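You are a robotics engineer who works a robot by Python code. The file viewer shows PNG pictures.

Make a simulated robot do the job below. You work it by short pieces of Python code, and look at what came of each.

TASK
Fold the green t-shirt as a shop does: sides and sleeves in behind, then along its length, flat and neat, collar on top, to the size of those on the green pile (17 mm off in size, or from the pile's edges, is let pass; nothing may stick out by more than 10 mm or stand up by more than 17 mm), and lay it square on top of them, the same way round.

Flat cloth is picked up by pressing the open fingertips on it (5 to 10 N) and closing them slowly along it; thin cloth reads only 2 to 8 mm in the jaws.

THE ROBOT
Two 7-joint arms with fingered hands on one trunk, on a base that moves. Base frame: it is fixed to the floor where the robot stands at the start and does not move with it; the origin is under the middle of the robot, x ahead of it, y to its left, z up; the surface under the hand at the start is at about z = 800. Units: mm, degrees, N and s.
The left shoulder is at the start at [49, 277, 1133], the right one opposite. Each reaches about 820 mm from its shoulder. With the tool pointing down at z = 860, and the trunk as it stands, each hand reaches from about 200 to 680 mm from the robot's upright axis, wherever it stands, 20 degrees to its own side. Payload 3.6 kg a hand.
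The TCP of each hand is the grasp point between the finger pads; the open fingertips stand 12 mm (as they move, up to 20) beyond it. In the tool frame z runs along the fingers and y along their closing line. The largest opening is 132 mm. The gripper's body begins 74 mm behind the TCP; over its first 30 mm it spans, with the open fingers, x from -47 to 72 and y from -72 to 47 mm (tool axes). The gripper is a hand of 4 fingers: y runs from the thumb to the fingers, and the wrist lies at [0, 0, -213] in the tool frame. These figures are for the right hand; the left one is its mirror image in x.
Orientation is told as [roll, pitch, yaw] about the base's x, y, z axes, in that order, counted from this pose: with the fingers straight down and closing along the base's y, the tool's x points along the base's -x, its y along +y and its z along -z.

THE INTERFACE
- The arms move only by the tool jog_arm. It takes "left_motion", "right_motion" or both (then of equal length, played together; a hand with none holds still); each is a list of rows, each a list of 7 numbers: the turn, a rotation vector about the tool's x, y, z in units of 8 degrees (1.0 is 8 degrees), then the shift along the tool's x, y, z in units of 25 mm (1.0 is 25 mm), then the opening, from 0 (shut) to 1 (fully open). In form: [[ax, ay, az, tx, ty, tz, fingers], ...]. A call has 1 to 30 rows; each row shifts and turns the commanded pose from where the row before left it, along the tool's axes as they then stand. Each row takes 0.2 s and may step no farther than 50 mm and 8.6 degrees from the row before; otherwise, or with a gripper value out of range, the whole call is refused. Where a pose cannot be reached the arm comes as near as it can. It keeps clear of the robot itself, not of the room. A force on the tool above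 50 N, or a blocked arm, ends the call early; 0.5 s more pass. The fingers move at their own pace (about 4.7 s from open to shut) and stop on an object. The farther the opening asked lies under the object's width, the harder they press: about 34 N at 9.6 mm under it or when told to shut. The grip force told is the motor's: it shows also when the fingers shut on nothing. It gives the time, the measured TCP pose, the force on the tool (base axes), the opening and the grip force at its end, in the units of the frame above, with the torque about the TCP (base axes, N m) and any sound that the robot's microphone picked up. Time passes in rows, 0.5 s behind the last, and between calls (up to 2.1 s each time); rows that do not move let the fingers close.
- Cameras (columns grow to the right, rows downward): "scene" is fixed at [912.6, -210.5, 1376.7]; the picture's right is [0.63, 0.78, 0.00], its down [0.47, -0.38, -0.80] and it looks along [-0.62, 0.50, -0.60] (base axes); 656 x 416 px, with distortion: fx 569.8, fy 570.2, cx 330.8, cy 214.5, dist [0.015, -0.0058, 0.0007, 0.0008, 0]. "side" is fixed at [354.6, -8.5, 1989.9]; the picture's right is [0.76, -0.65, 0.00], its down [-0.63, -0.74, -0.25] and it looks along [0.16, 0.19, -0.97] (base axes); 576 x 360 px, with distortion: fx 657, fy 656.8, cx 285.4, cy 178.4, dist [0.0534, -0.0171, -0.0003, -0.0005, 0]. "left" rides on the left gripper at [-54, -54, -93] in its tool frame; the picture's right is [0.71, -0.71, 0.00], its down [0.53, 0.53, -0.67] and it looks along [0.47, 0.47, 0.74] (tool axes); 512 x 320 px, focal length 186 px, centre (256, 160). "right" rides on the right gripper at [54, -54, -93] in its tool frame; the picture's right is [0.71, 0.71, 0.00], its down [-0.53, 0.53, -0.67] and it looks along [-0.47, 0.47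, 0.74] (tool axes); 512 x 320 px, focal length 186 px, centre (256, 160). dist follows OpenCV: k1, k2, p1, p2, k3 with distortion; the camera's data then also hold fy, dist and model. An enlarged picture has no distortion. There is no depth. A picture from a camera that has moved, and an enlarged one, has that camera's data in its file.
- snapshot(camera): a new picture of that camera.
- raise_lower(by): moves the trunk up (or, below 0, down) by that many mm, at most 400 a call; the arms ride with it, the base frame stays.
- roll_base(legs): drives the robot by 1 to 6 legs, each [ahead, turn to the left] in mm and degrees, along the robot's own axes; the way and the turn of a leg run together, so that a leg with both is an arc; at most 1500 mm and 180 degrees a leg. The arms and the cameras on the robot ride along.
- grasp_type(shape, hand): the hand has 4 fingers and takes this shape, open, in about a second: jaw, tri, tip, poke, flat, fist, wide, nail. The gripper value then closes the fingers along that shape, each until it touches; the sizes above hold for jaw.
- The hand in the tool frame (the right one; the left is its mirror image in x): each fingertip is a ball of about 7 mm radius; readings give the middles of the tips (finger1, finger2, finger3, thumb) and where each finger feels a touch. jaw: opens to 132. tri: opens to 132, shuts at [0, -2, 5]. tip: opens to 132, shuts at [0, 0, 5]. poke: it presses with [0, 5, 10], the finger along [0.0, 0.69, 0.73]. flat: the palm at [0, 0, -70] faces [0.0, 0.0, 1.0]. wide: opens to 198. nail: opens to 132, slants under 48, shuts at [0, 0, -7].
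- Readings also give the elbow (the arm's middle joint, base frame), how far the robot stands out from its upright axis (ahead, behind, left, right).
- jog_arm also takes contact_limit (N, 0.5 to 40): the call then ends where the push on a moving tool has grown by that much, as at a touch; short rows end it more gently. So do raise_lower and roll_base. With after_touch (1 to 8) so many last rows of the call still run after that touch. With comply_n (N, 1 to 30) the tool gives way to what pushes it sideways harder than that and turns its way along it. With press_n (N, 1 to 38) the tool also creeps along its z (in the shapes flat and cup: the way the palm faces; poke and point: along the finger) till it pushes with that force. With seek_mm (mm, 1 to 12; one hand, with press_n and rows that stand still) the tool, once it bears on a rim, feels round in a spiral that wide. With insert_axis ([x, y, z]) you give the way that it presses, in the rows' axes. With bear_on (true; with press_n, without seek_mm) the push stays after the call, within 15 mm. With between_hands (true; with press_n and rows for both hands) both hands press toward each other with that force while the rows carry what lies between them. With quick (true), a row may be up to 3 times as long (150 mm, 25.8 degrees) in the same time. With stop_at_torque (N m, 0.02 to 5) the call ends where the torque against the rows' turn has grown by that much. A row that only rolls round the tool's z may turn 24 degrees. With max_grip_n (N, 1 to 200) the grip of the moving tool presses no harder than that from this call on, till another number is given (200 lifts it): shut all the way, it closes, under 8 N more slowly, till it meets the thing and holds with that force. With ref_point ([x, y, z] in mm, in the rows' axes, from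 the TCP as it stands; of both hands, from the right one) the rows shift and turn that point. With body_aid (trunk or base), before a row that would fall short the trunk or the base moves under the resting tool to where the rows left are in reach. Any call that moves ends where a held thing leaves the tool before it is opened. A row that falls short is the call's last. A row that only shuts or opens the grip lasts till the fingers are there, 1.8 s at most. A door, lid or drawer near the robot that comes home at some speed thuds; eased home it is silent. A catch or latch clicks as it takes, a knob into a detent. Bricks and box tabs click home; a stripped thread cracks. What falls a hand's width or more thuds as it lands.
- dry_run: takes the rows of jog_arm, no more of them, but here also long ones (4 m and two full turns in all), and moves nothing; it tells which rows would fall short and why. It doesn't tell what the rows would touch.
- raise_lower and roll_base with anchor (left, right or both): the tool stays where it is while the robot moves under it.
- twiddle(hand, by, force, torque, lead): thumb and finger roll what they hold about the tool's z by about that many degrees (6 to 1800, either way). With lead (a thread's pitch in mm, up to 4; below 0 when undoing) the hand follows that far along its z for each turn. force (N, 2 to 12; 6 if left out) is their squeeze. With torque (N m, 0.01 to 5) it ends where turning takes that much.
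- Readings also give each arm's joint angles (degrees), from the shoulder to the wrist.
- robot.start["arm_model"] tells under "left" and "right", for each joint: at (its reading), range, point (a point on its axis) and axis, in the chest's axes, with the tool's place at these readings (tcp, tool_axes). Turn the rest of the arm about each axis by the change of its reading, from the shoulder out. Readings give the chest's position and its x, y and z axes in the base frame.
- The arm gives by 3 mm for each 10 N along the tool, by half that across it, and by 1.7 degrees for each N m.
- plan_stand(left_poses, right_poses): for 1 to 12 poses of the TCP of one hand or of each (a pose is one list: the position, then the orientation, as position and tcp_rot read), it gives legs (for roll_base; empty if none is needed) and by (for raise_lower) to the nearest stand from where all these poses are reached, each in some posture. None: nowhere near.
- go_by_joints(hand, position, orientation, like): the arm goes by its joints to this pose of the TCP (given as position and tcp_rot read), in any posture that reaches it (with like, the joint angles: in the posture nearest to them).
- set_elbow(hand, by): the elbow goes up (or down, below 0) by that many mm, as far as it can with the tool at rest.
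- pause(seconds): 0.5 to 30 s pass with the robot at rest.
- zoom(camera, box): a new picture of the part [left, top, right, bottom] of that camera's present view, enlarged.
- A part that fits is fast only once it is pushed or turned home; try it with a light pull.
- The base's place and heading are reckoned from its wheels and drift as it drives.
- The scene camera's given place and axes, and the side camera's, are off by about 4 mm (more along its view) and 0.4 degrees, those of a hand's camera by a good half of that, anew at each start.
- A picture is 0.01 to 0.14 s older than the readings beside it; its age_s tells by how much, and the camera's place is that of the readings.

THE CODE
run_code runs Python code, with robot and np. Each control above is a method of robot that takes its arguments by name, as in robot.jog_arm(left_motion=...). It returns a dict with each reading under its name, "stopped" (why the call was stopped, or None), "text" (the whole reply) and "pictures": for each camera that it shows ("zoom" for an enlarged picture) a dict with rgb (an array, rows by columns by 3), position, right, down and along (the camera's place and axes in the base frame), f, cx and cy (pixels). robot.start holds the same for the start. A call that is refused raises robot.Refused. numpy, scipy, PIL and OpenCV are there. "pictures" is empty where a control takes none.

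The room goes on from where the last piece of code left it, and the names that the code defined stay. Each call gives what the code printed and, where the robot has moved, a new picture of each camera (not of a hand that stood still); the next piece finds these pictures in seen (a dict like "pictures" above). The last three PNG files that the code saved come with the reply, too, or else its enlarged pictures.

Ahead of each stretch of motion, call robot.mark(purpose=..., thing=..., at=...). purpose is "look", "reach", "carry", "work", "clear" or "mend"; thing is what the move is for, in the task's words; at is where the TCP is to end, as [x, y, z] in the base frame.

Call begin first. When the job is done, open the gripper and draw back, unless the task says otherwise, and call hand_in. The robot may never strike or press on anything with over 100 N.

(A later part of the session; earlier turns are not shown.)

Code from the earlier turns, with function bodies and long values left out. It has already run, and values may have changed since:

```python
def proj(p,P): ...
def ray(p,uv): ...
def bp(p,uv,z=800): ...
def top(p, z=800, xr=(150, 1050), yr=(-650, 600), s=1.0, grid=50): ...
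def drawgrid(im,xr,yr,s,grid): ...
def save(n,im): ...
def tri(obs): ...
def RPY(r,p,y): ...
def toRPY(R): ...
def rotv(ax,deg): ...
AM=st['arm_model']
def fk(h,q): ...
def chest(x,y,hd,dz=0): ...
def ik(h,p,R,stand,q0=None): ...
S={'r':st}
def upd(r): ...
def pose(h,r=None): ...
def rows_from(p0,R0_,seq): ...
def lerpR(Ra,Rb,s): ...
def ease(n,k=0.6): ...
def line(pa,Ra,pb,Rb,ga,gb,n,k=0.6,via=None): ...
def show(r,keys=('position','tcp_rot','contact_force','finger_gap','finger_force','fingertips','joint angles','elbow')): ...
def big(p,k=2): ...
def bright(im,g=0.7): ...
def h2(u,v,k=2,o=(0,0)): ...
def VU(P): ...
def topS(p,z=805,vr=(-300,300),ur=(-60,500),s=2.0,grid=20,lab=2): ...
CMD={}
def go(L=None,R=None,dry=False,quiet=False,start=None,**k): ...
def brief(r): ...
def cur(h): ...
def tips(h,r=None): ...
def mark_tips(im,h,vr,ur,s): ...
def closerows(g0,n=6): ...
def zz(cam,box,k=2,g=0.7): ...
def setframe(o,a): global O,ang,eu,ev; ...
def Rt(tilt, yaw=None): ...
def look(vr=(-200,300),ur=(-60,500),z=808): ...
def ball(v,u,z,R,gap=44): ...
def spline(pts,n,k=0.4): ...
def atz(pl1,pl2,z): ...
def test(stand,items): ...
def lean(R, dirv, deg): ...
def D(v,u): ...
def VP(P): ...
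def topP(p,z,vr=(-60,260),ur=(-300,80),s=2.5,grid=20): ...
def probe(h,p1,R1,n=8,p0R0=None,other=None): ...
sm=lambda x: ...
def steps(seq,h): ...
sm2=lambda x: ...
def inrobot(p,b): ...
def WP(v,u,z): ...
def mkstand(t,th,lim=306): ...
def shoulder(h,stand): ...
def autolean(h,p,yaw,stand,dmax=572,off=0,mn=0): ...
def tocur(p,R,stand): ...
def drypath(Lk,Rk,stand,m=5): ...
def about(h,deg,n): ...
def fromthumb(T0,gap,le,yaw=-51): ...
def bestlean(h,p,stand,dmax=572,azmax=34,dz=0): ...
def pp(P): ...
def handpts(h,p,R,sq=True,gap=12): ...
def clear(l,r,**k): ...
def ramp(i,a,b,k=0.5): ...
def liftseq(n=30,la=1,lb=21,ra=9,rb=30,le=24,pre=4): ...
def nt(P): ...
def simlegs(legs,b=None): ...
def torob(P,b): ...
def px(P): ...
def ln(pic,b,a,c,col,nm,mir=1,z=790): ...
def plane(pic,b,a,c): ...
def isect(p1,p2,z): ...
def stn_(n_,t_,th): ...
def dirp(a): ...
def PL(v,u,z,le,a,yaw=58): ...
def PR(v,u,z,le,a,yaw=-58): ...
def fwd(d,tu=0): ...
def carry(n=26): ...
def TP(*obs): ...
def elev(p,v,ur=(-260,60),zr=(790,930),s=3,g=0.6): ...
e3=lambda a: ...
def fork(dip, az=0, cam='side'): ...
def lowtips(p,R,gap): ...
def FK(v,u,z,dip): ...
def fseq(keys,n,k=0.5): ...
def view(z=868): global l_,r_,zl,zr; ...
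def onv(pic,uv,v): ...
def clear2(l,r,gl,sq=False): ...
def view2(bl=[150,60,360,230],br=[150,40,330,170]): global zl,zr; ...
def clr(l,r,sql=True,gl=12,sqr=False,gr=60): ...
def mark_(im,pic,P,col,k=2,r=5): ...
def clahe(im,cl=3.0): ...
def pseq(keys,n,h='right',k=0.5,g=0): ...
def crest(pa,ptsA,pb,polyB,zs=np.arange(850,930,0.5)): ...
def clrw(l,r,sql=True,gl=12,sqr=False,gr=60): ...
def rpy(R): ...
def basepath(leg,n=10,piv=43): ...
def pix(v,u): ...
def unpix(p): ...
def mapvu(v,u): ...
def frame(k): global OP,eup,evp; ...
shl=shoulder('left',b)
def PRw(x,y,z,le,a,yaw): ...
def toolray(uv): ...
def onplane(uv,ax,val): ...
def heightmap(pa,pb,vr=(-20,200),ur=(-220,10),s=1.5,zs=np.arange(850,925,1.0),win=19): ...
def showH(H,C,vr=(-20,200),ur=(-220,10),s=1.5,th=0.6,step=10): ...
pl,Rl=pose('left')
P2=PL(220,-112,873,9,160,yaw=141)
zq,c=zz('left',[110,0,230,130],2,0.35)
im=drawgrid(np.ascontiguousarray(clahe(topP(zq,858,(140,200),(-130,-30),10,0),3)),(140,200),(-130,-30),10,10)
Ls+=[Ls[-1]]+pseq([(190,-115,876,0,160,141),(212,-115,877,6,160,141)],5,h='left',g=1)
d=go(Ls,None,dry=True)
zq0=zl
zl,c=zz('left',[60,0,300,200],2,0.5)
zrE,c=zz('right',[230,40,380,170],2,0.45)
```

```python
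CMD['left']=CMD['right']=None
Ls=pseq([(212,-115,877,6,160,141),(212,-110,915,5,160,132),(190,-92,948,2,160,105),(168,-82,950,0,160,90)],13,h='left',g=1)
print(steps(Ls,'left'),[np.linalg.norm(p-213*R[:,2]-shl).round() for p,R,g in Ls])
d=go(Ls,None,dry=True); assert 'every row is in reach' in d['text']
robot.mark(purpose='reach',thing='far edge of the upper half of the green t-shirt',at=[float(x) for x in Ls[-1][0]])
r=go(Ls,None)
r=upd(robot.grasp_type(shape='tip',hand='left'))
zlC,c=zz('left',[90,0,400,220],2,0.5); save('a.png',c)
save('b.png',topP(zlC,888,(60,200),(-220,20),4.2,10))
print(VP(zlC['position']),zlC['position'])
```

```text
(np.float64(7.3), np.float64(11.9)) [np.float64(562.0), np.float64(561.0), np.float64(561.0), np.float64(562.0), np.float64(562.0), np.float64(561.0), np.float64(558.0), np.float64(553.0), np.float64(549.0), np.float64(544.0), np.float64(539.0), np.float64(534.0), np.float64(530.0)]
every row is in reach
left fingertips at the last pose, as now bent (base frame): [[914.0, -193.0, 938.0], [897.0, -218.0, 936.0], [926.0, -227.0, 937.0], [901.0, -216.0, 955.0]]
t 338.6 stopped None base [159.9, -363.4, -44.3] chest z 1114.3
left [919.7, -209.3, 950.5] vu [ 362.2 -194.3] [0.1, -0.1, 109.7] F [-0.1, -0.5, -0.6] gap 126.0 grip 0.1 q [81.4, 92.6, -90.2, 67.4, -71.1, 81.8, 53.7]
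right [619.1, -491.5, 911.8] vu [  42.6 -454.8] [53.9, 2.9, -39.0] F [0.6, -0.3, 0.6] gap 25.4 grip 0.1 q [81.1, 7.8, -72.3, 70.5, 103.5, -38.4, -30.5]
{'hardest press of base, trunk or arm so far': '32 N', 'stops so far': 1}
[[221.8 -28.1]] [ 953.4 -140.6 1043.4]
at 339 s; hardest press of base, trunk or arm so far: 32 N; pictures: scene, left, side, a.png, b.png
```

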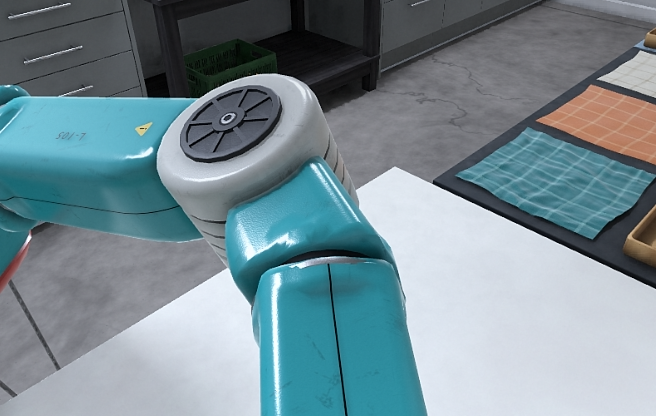

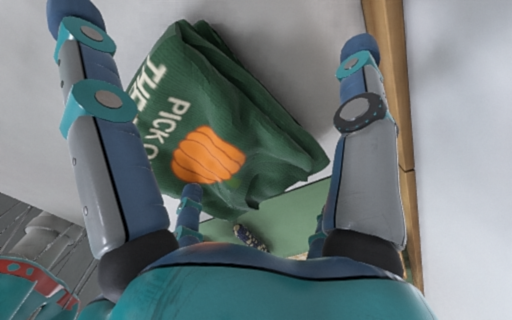

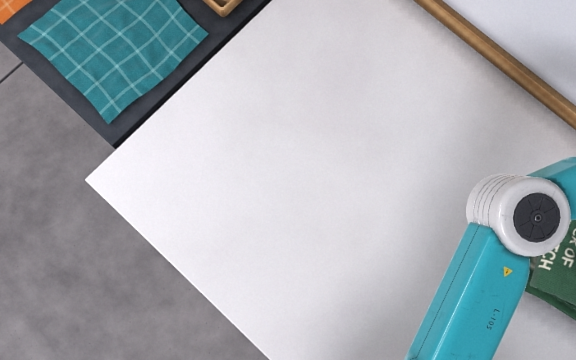

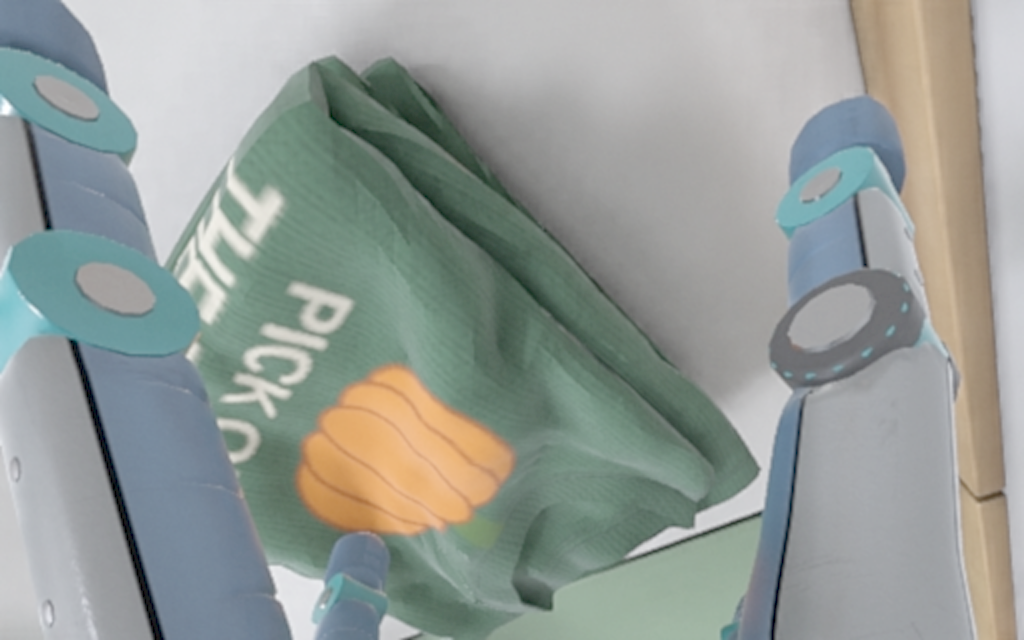

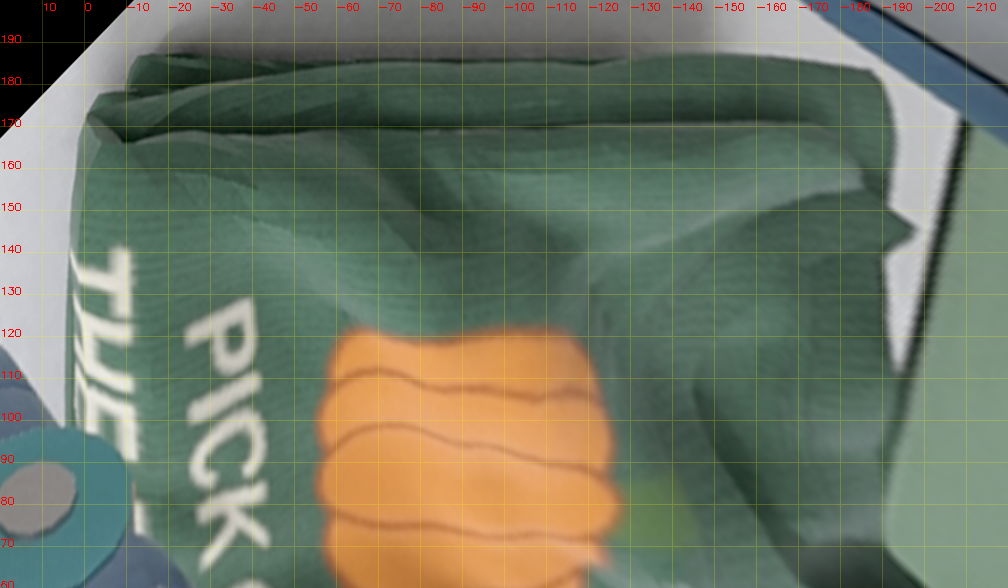

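```python
CMD['left']=CMD['right']=None
Ls=pseq([(168,-82,950,0,160,90,0.7),(165,-79,925,0,160,90,0.2)],5,h='left'); Ls=[(p,R,0.18) for p,R,g in Ls]
Ls+=[Ls[-1]]*2
G=PL(164,-78,893,0,160,yaw=90)
Ls+=line(Ls[-1][0],Ls[-1][1],*G,0.18,0.18,6)
Ls+=[(G[0],G[1],0.08),(G[0],G[1],0.0),(G[0],G[1],0.0)]
d=go(Ls,None,dry=True); assert 'every row is in reach' in d['text']
for p,R,g in Ls: print(round(p[2]),g,end='; ')
```

```text
every row is in reach
left fingertips at the last pose, as now bent (base frame): [[885.0, -121.0, 898.0], [847.0, -231.0, 888.0], [945.0, -293.0, 898.0], [981.0, -184.0, 885.0]]
946 0.18; 941 0.18; 934 0.18; 929 0.18; 925 0.18; 925 0.18; 925 0.18; 922 0.18; 916 0.18; 909 0.18; 902 0.18; 896 0.18; 893 0.18; 893 0.08; 893 0.0; 893 0.0;
at 339 s; hardest press of base, trunk or arm so far: 32 N; pictures: scene, side
```

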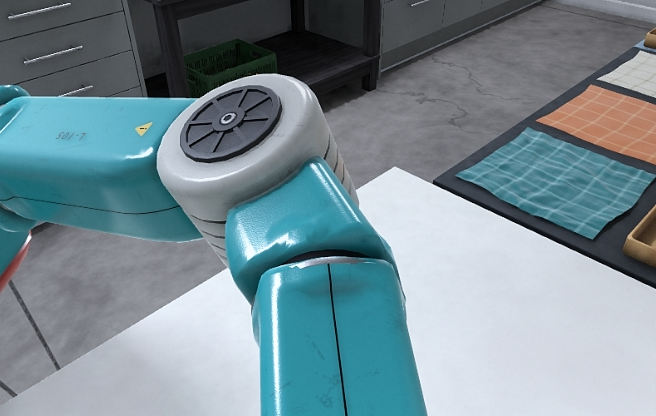

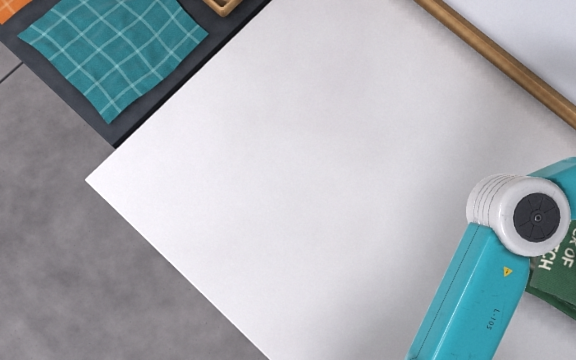

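```python
pl,Rl=pose('left'); A_=PL(165,-79,930,0,160,yaw=90)
Ls=line(pl,Rl,*A_,0.22,0.22,12)+[(A_[0],A_[1],0.18)]+line(*A_,*G,0.18,0.18,7)
Ls+=[(G[0],G[1],0.08),(G[0],G[1],0.0),(G[0],G[1],0.0)]
robot.mark(purpose='reach',thing='far edge of the upper half of the green t-shirt',at=[float(x) for x in G[0]])
r=go(Ls,None,max_grip_n=12); print(r['left_fingertips'])
zl,c=zz('left',[110,0,400,200],2,0.5); save('a.png',c)
zrE,c=zz('right',[230,40,380,170],2,0.45); save('c.png',elev(zrE,120,(-250,60),(790,930),3.2,0.5))
```

```text
t 348.1 stopped None base [159.9, -363.4, -44.3] chest z 1114.5
left [914.9, -206.4, 893.1] vu [ 357.6 -191. ] [-0.1, 0.2, 109.4] F [0.1, -0.6, -0.5] gap 0.0 grip 11.7 q [77.0, 91.8, -94.9, 70.1, -69.0, 72.1, 53.9]
right [619.3, -491.6, 911.7] vu [  42.8 -454.9] [53.9, 2.9, -39.0] F [0.5, -0.3, 0.4] gap 25.4 grip 0.0 q [81.1, 7.8, -72.3, 70.5, 103.5, -38.4, -30.5]
{'left_mean force': [0.12, -0.6, -0.22], 'right_mean force': [0.6, -0.19, 0.43], 'hardest press of base, trunk or arm so far': '32 N', 'stops so far': 1}
[[-93.2, 0.0, -6.9], [0.6, 3.9, 9.6], [93.2, 0.2, -7.1], [-0.3, -3.8, 6.9]]
at 349 s; hardest press of base, trunk or arm so far: 32 N; pictures: scene, left, side, a.png, c.png
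```

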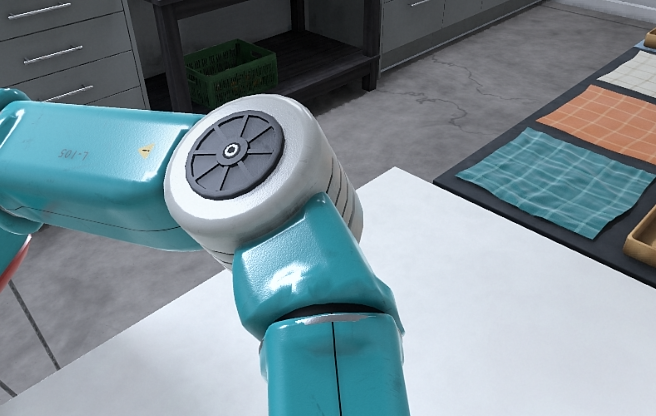

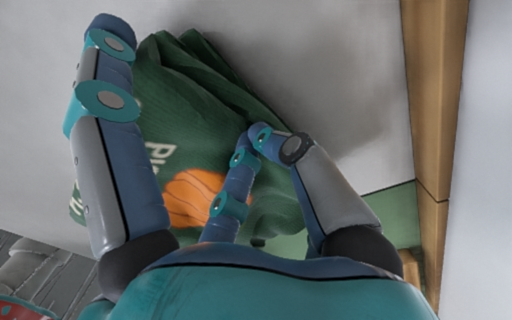

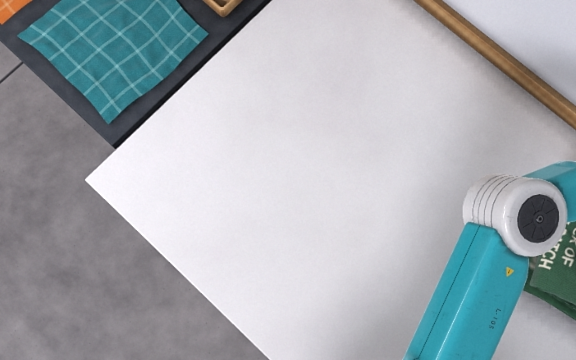

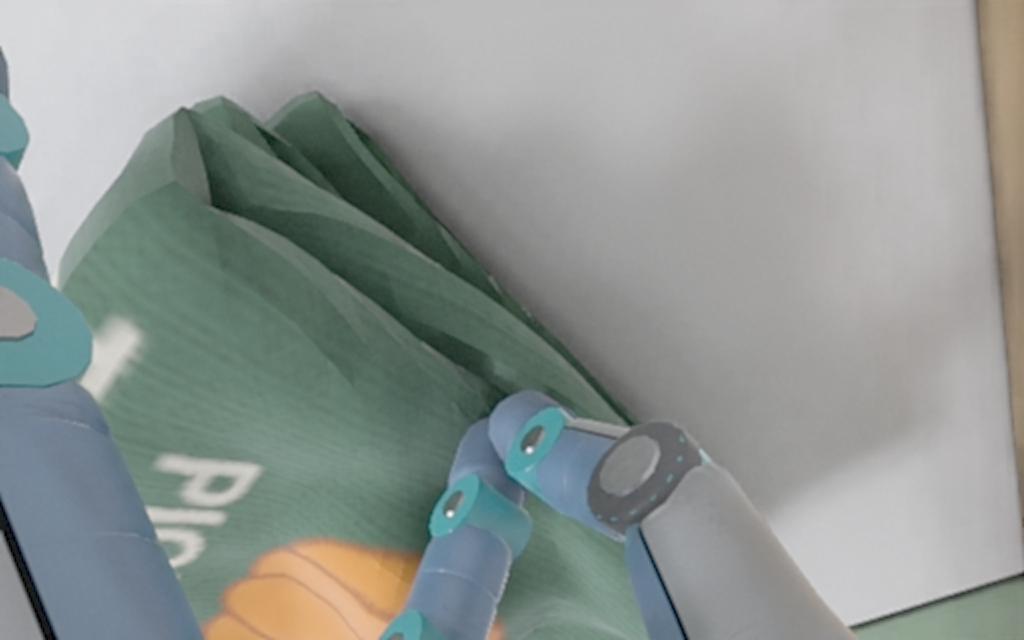

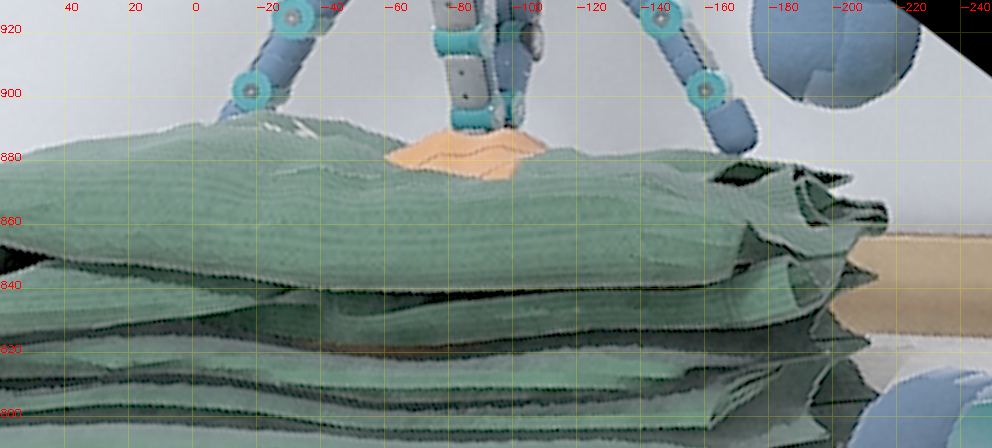

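```python
print(upd(robot.pause(seconds=0.5))['left_fingertips'],S['r']['left_finger_gap']) if False else None
zq,c=zz('left',[200,85,310,165],2,0.45); save('a.png',clahe(c,2))
save('b.png',topP(zl,888,(100,200),(-160,20),5.5,10))
```

```text
at 352 s; hardest press of base, trunk or arm so far: 32 N; pictures: a.png, b.png
```

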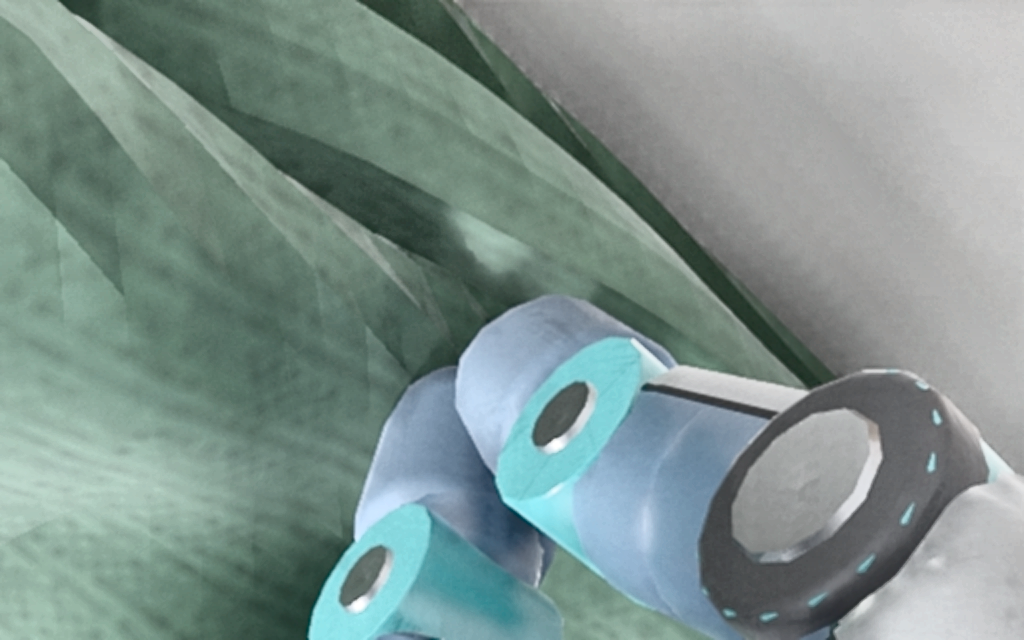

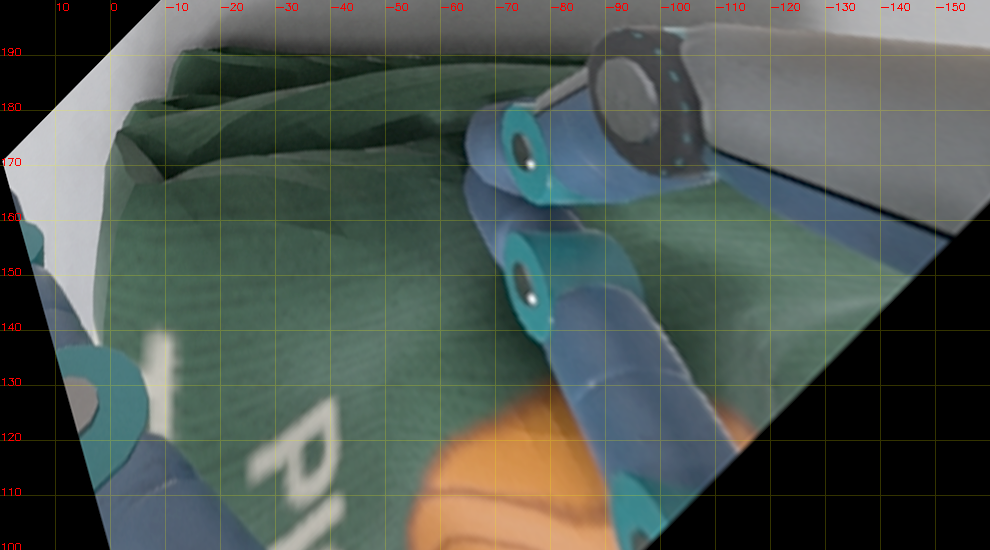

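```python
CMD['left']=CMD['right']=None
Ls=pseq([(164,-78,893,0,160,90),(172,-79,894,0,160,90),(176,-79,903,0,160,90),(172,-78,940,0,160,90)],12,h='left',g=0.0,k=0.5)
print([ (VP(p)[0].tolist(),round(p[2])) for p,R,g in Ls])
Ls=pseq([(164,-78,893,0,160,90),(173,-79,894,0,160,90)],4,h='left')+pseq([(173,-79,894,0,160,90),(175,-79,905,0,160,90),(168,-78,942,0,160,90)],7,h='left')
d=go(Ls,None,dry=True); assert 'every row is in reach' in d['text']
robot.mark(purpose='work',thing='ridge in the top of the green t-shirt, smoothed outward',at=[float(x) for x in WP(173,-79,894)])
r=go(Ls,None); print(r['left_fingertips'])
zlC,c=zz('left',[90,0,400,220],2,0.5); save('a.png',c)
save('b.png',topP(zlC,888,(60,200),(-220,20),4.2,10))
zrE,c=zz('right',[230,40,380,170],2,0.45); save('c.png',elev(zrE,120,(-250,60),(790,930),3.2,0.5))
```

```text
[([167.3, -78.5], 893), ([170.8, -78.9], 894), ([173.6, -79.0], 896), ([175.8, -79.0], 901), ([176.0, -79.0], 907), ([175.9, -78.9], 912), ([175.7, -78.8], 918), ([175.3, -78.6], 923), ([174.6, -78.5], 929), ([173.7, -78.3], 933), ([172.8, -78.1], 937), ([172.0, -78.0], 940)]
every row is in reach
left fingertips at the last pose, as now bent (base frame): [[894.0, -135.0, 938.0], [916.0, -207.0, 934.0], [944.0, -277.0, 938.0], [923.0, -204.0, 935.0]]
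t 356.7 stopped None base [159.9, -363.4, -44.3] chest z 1114.5
left [918.8, -205.3, 942.0] vu [ 361.6 -190.2] [0.2, -0.2, 109.4] F [0.6, -0.6, -0.6] gap 0.0 grip 3.6 q [81.7, 92.9, -92.6, 67.9, -70.3, 80.0, 53.0]
right [619.3, -491.6, 911.7] vu [  42.8 -454.9] [53.9, 2.9, -39.0] F [0.6, -0.2, 0.5] gap 25.4 grip 0.0 q [81.1, 7.8, -72.3, 70.5, 103.5, -38.4, -30.5]
{'hardest press of base, trunk or arm so far': '32 N', 'stops so far': 1}
[[-89.2, -0.3, -2.6], [-0.6, 6.0, 5.6], [88.8, -0.2, -4.7], [0.5, -3.9, 4.5]]
at 357 s; hardest press of base, trunk or arm so far: 32 N; pictures: scene, left, side, a.png, b.png, c.png
```

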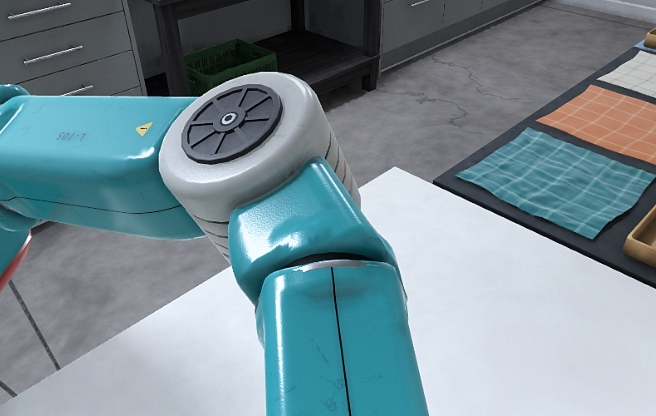

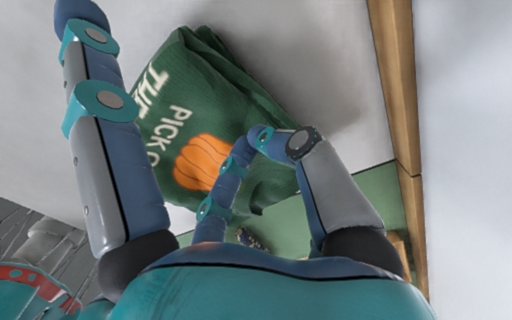

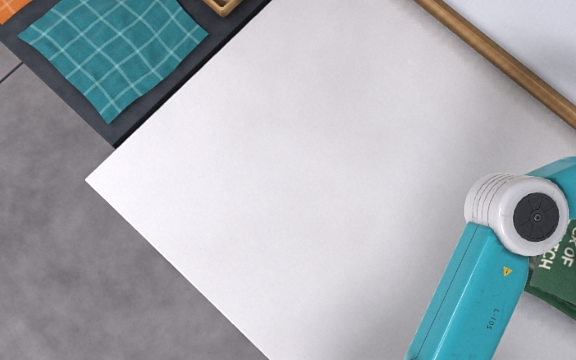

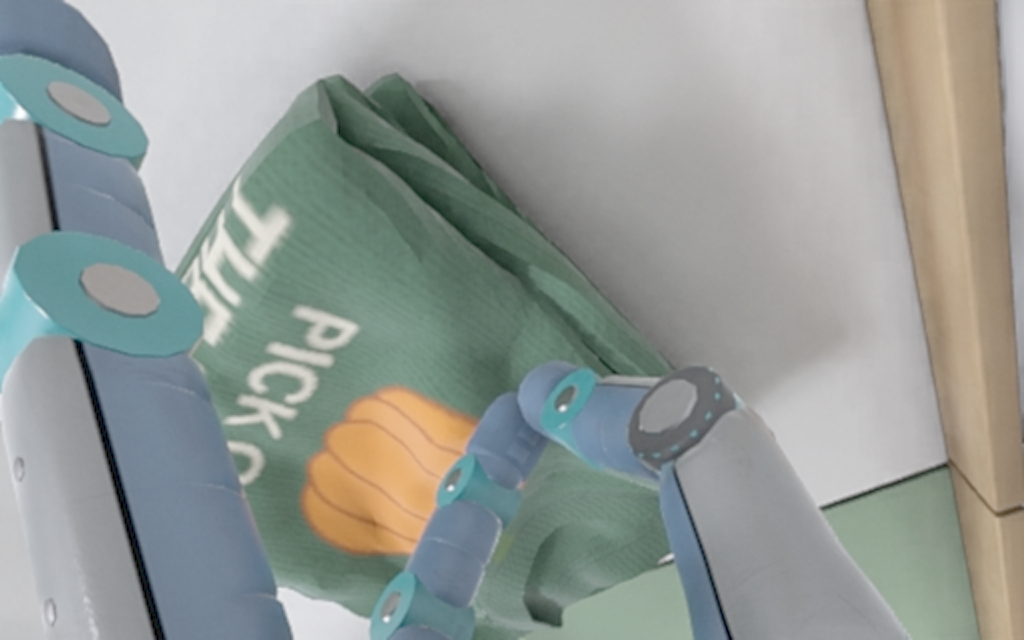

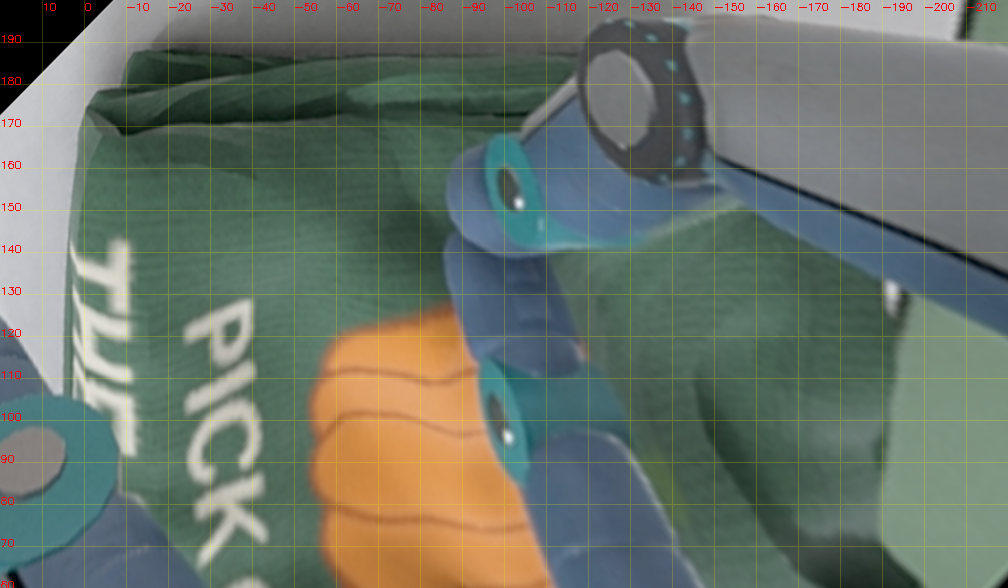

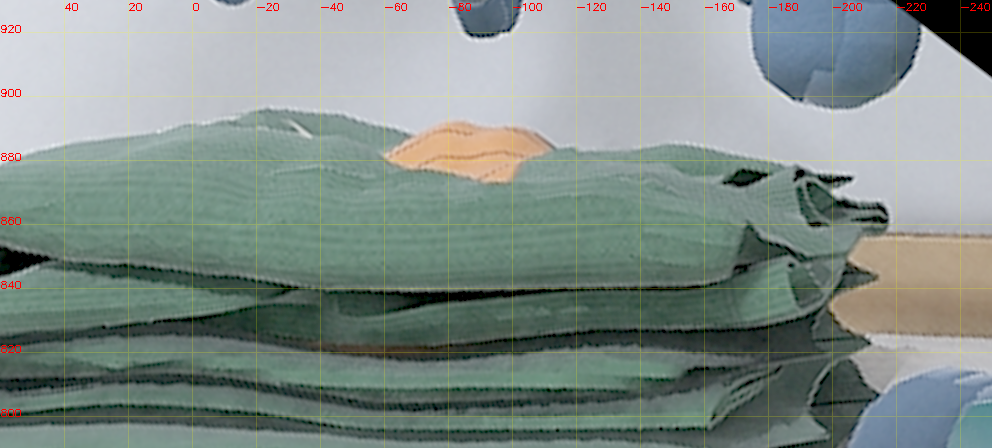

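```python
CMD['left']=CMD['right']=None
print([(j['range']) for j in robot.start['arm_model']['left']['joints']] if 'joints' in robot.start['arm_model']['left'] else AM['left']['range'])
n=26
Ls=pseq([(168,-78,942,0,90,90,0.0),(150,-50,972,14,90,68,0.2),(115,15,972,42,90,30,0.4),(92,52,935,62,90,6,0.42),(88,48,905,68,90,0,0.42)],n,h='left')
print(steps(Ls,'left'))
ext=pseq([(88,48,905,68,90,0,0.42),(88,-14,880,68,90,0,0.3)],4,h='left')
d=go(Ls+ext,None,dry=True)
for p,R,g in Ls[::3]+ext[-1:]:
    P,rad=handpts('left',p,R,sq=False,gap=g*132); i=np.argmin(P[:,2]-rad); print(VP(p)[0],round(p[2]),'low',VP(P[i])[0],round(P[i,2]-rad[i]),np.linalg.norm(p-213*R[:,2]-shl).round())
```

```text
[[-66.0, 170.0], [-23.0, 147.0], [-147.0, 147.0], [2.0, 144.0], [-164.0, 164.0], [-115.0, 115.0], [-172.0, 172.0]]
(np.float64(6.6), np.float64(11.1))
every row is in reach
left fingertips at the last pose, as now bent (base frame): [[906.0, -139.0, 880.0], [824.0, -174.0, 872.0], [736.0, -197.0, 882.0], [825.0, -177.0, 881.0]]
[166.4 -75.7] 946 low [161.4 -75.6] 935 525.0
[159.6 -65.5] 962 low [149.2 -64. ] 950 511.0
[149.9 -49.8] 972 low [185.1  39. ] 951 491.0
[136.8 -26. ] 972 low [193.4  48.4] 940 470.0
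[122.1   2.3] 972 low [197.6  55.4] 936 453.0
[108.2  27.1] 968 low [ 79.8 100.5] 935 447.0
[96.1 48. ] 947 low [ 82.  119.3] 897 452.0
[90.4 51.9] 927 low [ 84.8 119.2] 869 459.0
[88.2 49.5] 910 low [ 86.8 114. ] 847 466.0
[ 88. -14.] 880 low [87.3 47. ] 824 461.0
at 357 s; hardest press of base, trunk or arm so far: 32 N; pictures: scene, side
```

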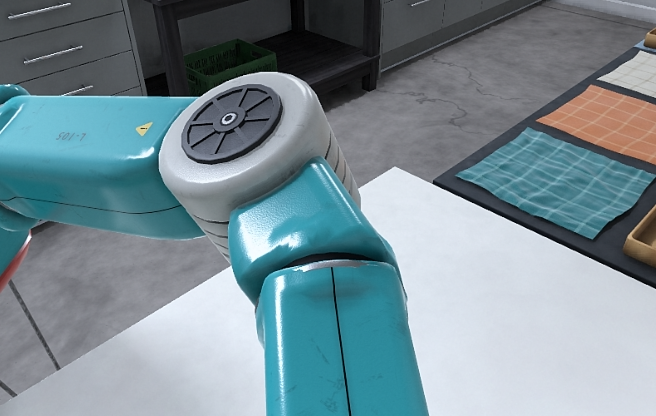

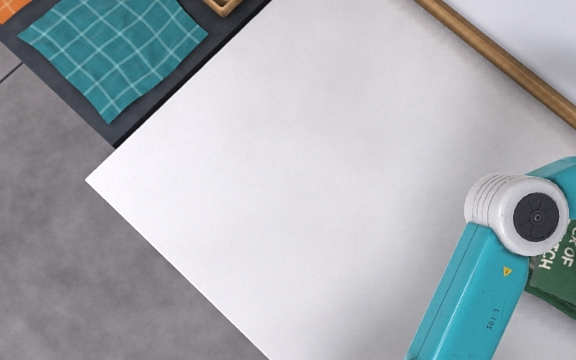

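```python
Ls=pseq([(168,-78,942,0,90,90,0.0),(150,-50,970,13,90,68,0.2),(115,12,970,40,90,30,0.36),(92,46,938,58,90,6,0.38),(88,42,908,62,90,0,0.38)],25,h='left')
print(steps(Ls,'left'))
d=go(Ls,None,dry=True); assert 'every row is in reach' in d['text']
robot.mark(purpose='reach',thing='fold end of the green t-shirt',at=[float(x) for x in Ls[-1][0]])
r=go(Ls,None); print(r['left_fingertips'])
l_=robot.snapshot(camera='left')['pictures']['left']; save('a.png',bright(big(l_,2),0.55))
zlD,c=zz('left',[130,40,390,220],2,0.5); save('b.png',c)
zrE,c=zz('right',[260,10,420,130],2,0.45); save('c.png',elev(zrE,88,(-130,180),(790,960),3.2,0.5))
print(VP(zlD['position']),zlD['position'])
```

```text
(np.float64(6.8), np.float64(11.1))
every row is in reach
left fingertips at the last pose, as now bent (base frame): [[887.0, -86.0, 908.0], [805.0, -120.0, 899.0], [718.0, -144.0, 910.0], [806.0, -124.0, 908.0]]
t 362.2 stopped None base [159.9, -363.4, -44.3] chest z 1114.0
left [803.4, -117.7, 906.9] vu [252.6 -94.8] [-62.0, 0.3, 19.0] F [0.3, -0.2, -0.5] gap 50.2 grip 0.2 q [106.1, 135.3, -145.2, 91.6, 1.1, 49.2, -113.4]
right [619.4, -491.8, 911.6] vu [  42.9 -455.1] [53.9, 2.9, -39.0] F [0.7, -0.3, 0.3] gap 25.4 grip 0.1 q [81.1, 7.8, -72.2, 70.4, 103.5, -38.5, -30.7]
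{'hardest press of base, trunk or arm so far': '32 N', 'stops so far': 1}
[[-94.6, 0.6, -8.1], [0.0, 32.3, 4.7], [89.7, 0.4, -4.0], [-0.3, -31.8, 4.7]]
[[142.1  99.3]] [836.8 -45.9 997.3]
at 362 s; hardest press of base, trunk or arm so far: 32 N; pictures: scene, left, side, a.png, b.png, c.png
```

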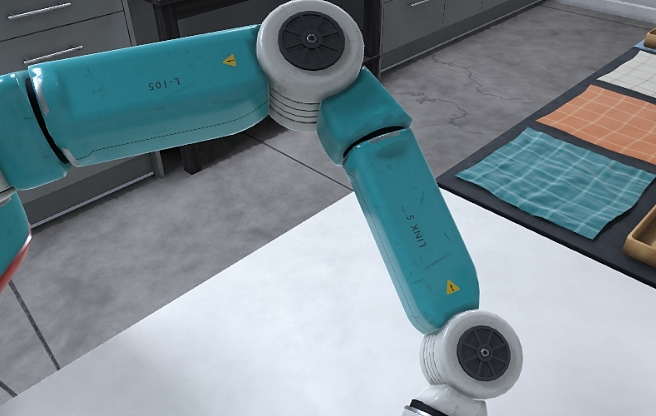

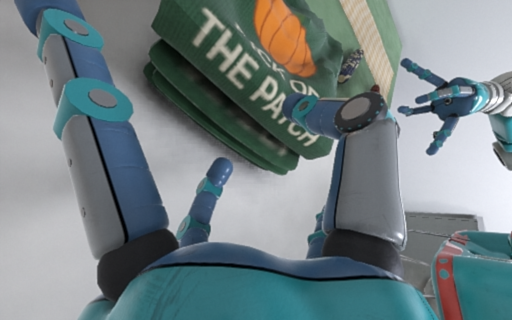

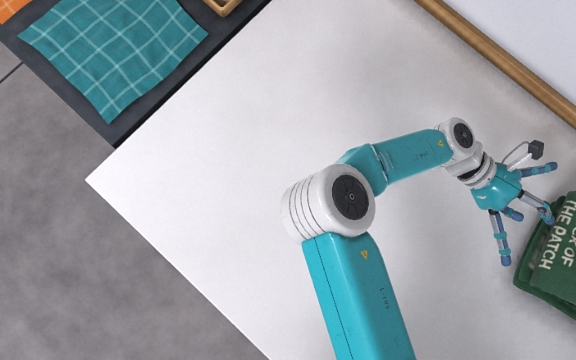

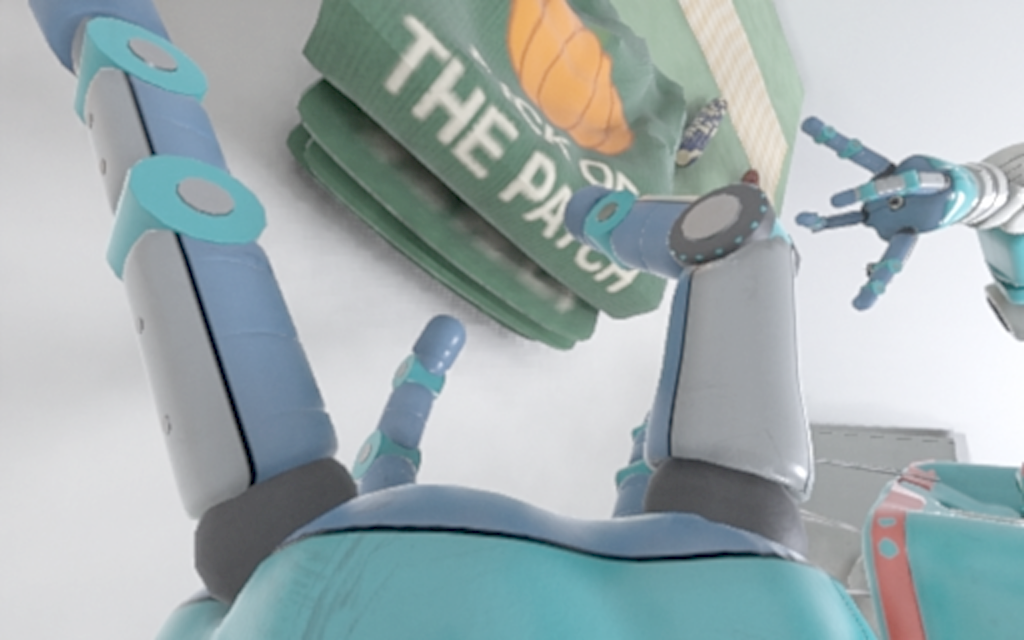

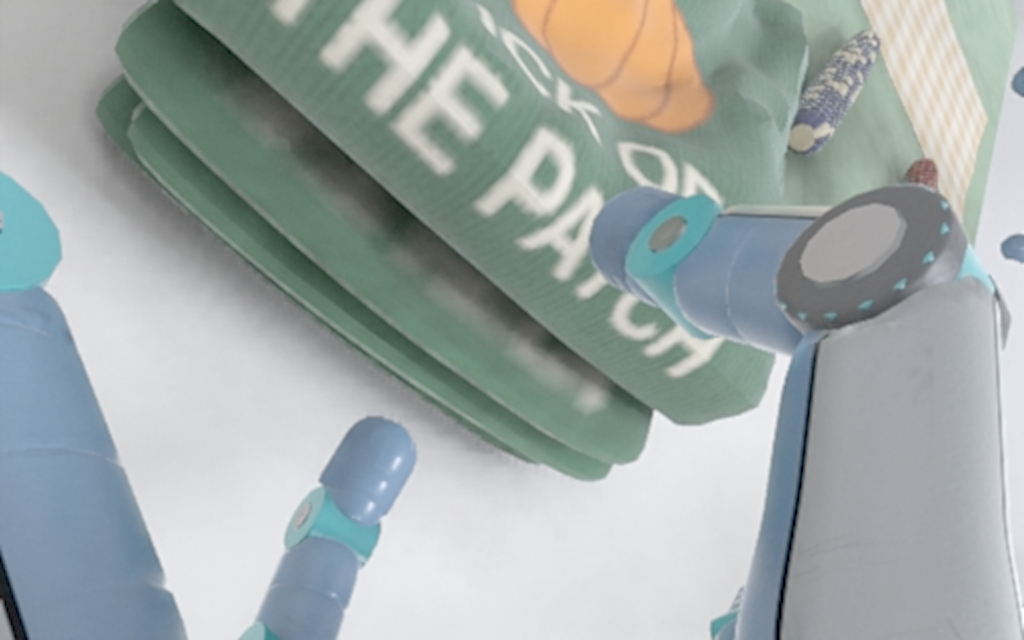

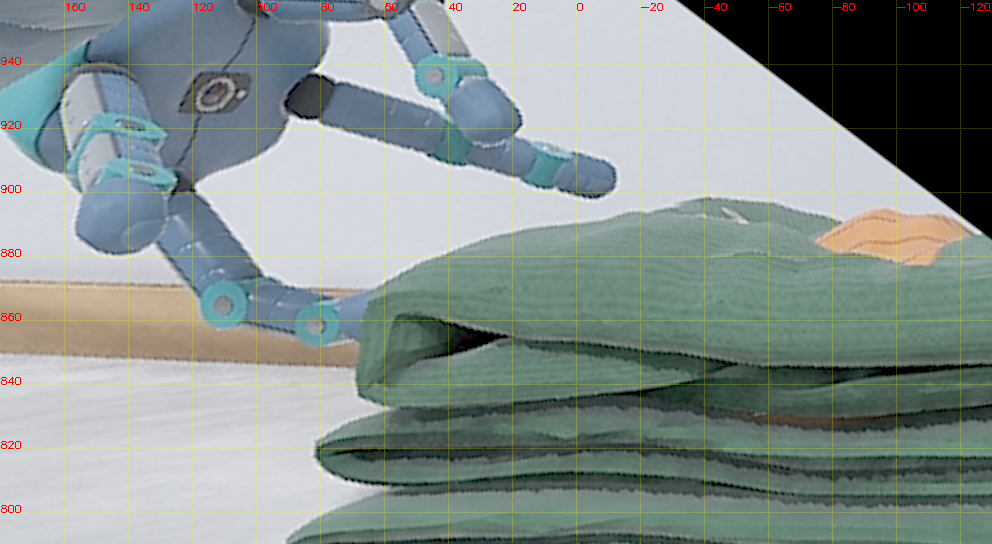

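```python
zs,c=zz('side',[470,150,576,300],2,0.7)
im=np.ascontiguousarray(c.copy())
T=np.array(tips('left'))
for t_ in T: mark_(im,zs,t_,(255,0,0))
save('a.png',im)
print([ (np.ravel(proj(zs,t_))*2).round() for t_ in T])
zlE,c=zz('left',[140,0,340,180],2,0.5); save('b.png',c)
```

```text
[array([1017.,   88.]), array([860., 327.]), array([800., 542.]), array([998., 339.])]
at 362 s; hardest press of base, trunk or arm so far: 32 N; pictures: a.png, b.png
```

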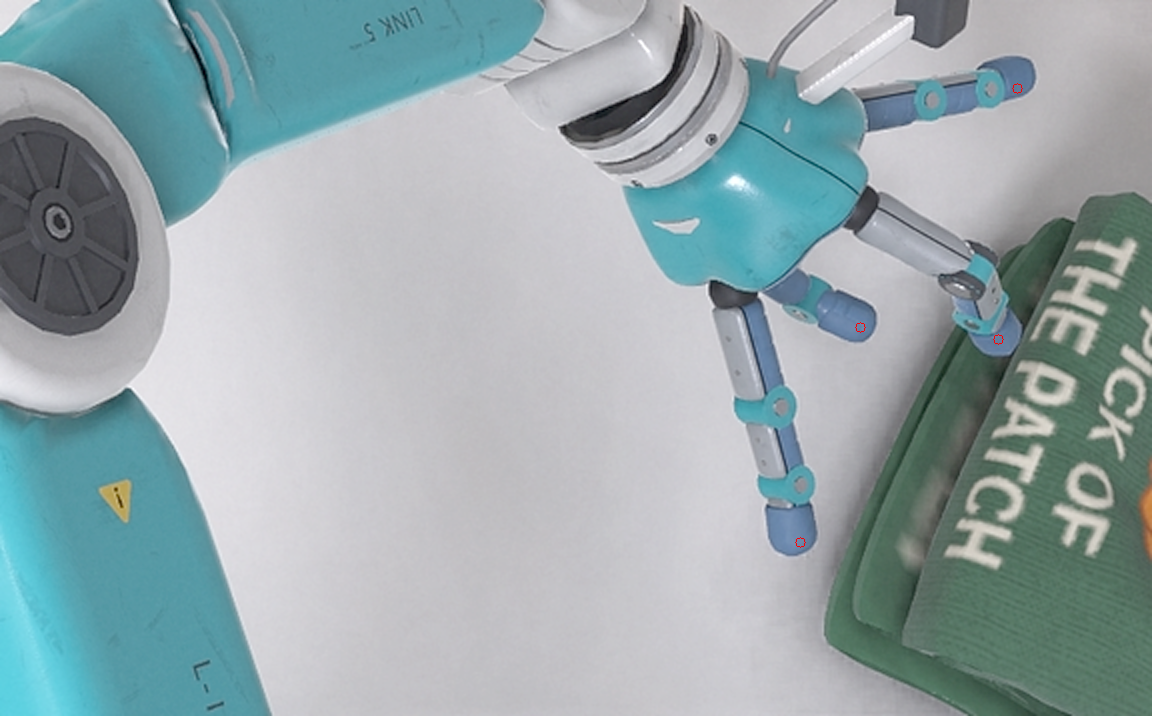

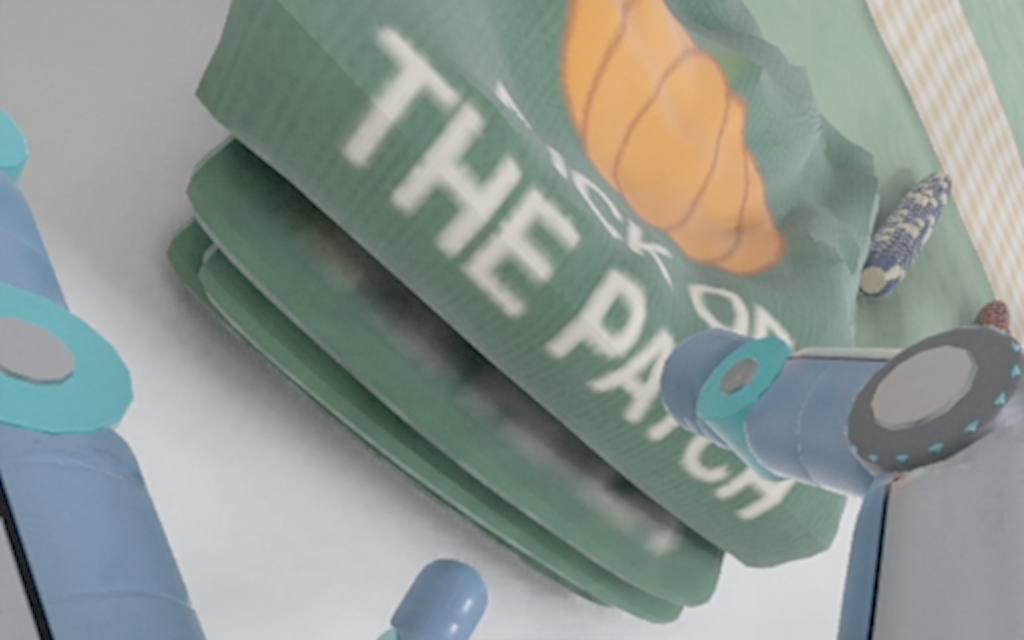

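```python
off=np.array([6,8])
for nm,a,c_ in [('Tfoot',(1076,243),(352,160)),('Tbar',(1135,243),(385,35)),('Pfoot',(1019,368),(552,350)),('Ptop',(1072,385),(615,275)),('Hfoot',(947,555),(742,515)),('pile far',(1055,220),(190,190)),('pile near',(857,615),(705,603)),('my far',(1088,199),(197,93)),('my near',(903,640),(745,565)),('pile2 near',(827,640),(675,620))]:
    print(nm,TP((zs,np.array(a)+off),(zlE,c_)))
def tang(pic,poly,v,zs_):
    P=np.vstack([np.linspace(poly[i],poly[i+1],30) for i in range(len(poly)-1)]); out=[]
    for z in zs_:
        X=np.array([VP(bp(pic,h2(*q),z))[0] for q in P]); o=np.argsort(X[:,0]); out.append((z,round(float(np.interp(v,X[o,0],X[o,1])),1)))
    return out
for v in (70,95,120):
    print(v,'mine side',tang(zs,np.array([(1078,215),(1052,275),(1022,340),(985,415),(955,480),(935,520),(905,630)])+off,v,(865,875,885)))
    print(v,'mine left',tang(zlE,np.array([(197,93),(235,135),(400,290),(520,385),(620,470),(725,550)]),v,(865,875,885)))
    print(v,'pile side',tang(zs,np.array([(1050,222),(1010,280),(960,345),(915,410),(885,490),(858,580)])+off,v,(840,850,860)))
    print(v,'pile left',tang(zlE,np.array([(190,200),(230,260),(340,350),(470,450),(600,545),(690,605)]),v,(840,850,860)))
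```

```text
Tfoot ([149.7, -0.7], 891.2, [(3.0, -2.2), (2.5, 8.0)])
Tbar ([155.9, -15.1], 903.5, [(3.1, -3.1), (4.0, 10.7)])
Pfoot ([98.7, -3.6], 888.0, [(3.3, -0.9), (-0.1, 5.5)])
Ptop ([98.3, -18.6], 901.9, [(4.1, -1.7), (0.1, 7.4)])
Hfoot ([25.5, -10.2], 886.3, [(2.9, -0.1), (-0.7, 3.3)])
pile far ([171.6, -1.7], 849.3, [(3.7, -2.8), (4.0, 8.7)])
pile near ([-1.3, -0.5], 855.1, [(3.2, 0.4), (-0.9, 3.2)])
my far ([174.7, -1.7], 874.9, [(3.5, -3.7), (6.4, 11.3)])
my near ([-3.7, -15.4], 865.7, [(3.0, 0.2), (-0.8, 3.0)])
pile2 near ([-9.6, -0.5], 834.7, [(3.5, 0.6), (-1.0, 3.3)])
70 mine side [(865, -4.9), (875, -2.2), (885, 0.5)]
70 mine left [(865, -12.3), (875, -4.0), (885, 4.3)]
70 pile side [(840, 10.8), (850, 13.6), (860, 16.3)]
70 pile left [(840, -3.2), (850, 3.1), (860, 9.4)]
95 mine side [(865, -4.5), (875, -1.9), (885, 0.7)]
95 mine left [(865, -11.5), (875, -3.2), (885, 5.1)]
95 pile side [(840, 9.9), (850, 12.0), (860, 13.9)]
95 pile left [(840, -2.2), (850, 4.2), (860, 10.6)]
120 mine side [(865, -4.4), (875, -1.7), (885, 1.1)]
120 mine left [(865, -9.5), (875, -1.5), (885, 6.6)]
120 pile side [(840, 6.3), (850, 8.2), (860, 10.0)]
120 pile left [(840, -1.8), (850, 4.6), (860, 11.0)]
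at 362 s; hardest press of base, trunk or arm so far: 32 N; pictures: none, as the robot has not moved
```

```python
CMD['left']=CMD['right']=None
zr_before,_=zz('right',[230,40,380,170],2,0.45)
G=PL(85,-14,887,62,90,yaw=0)
Ls=pseq([(88,42,908,62,90,0,0.14),(86,32,894,62,90,0,0.14),(85,18,887.5,62,90,0,0.14),(85,-14,887,62,90,0,0.14)],14,h='left')
Ls+=[(G[0],G[1],0.06),(G[0],G[1],0.0),(G[0],G[1],0.0)]
print(steps(Ls,'left'))
d=go(Ls,None,dry=True); assert 'every row is in reach' in d['text']
robot.mark(purpose='reach',thing='fold end of the green t-shirt',at=[float(x) for x in G[0]])
r=go(Ls,None,max_grip_n=12); print(r['left_fingertips'])
zlE,c=zz('left',[130,30,390,230],2,0.5); save('a.png',c)
zs,c=zz('side',[470,150,576,300],2,0.7); save('b.png',c)
zrE,c=zz('right',[230,40,380,170],2,0.45); save('c.png',np.vstack([elev(zr_before,0,(-250,30),(800,930),3.6,0.5),elev(zrE,0,(-250,30),(800,930),3.6,0.5)]))
```

```text
(np.float64(0.3), np.float64(6.0))
every row is in reach
left fingertips at the last pose, as now bent (base frame): [[908.0, -134.0, 890.0], [817.0, -162.0, 857.0], [734.0, -198.0, 890.0], [827.0, -190.0, 913.0]]
t 366.8 stopped None base [159.9, -363.4, -44.3] chest z 1114.1
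left [820.0, -171.6, 887.4] vu [ 265.4 -149.7] [-62.1, 0.7, 19.5] F [-0.1, -0.4, -0.6] gap 9.1 grip 12.2 q [83.9, 118.2, -137.9, 95.7, 34.1, 45.2, -135.8]
right [619.5, -491.9, 911.6] vu [  43.  -455.2] [53.9, 2.9, -39.0] F [0.5, -0.3, 0.3] gap 25.4 grip 0.1 q [81.1, 7.8, -72.2, 70.4, 103.5, -38.5, -30.7]
{'left_mean force': [0.0, -0.31, -0.61], 'right_mean force': [0.47, -0.22, 0.35], 'hardest press of base, trunk or arm so far': '32 N', 'stops so far': 1}
[[-85.8, -0.1, -1.2], [-0.4, 6.9, 2.4], [80.4, -0.3, 1.4], [-0.3, -7.9, 2.7]]
at 367 s; hardest press of base, trunk or arm so far: 32 N; pictures: scene, left, side, a.png, b.png, c.png
```

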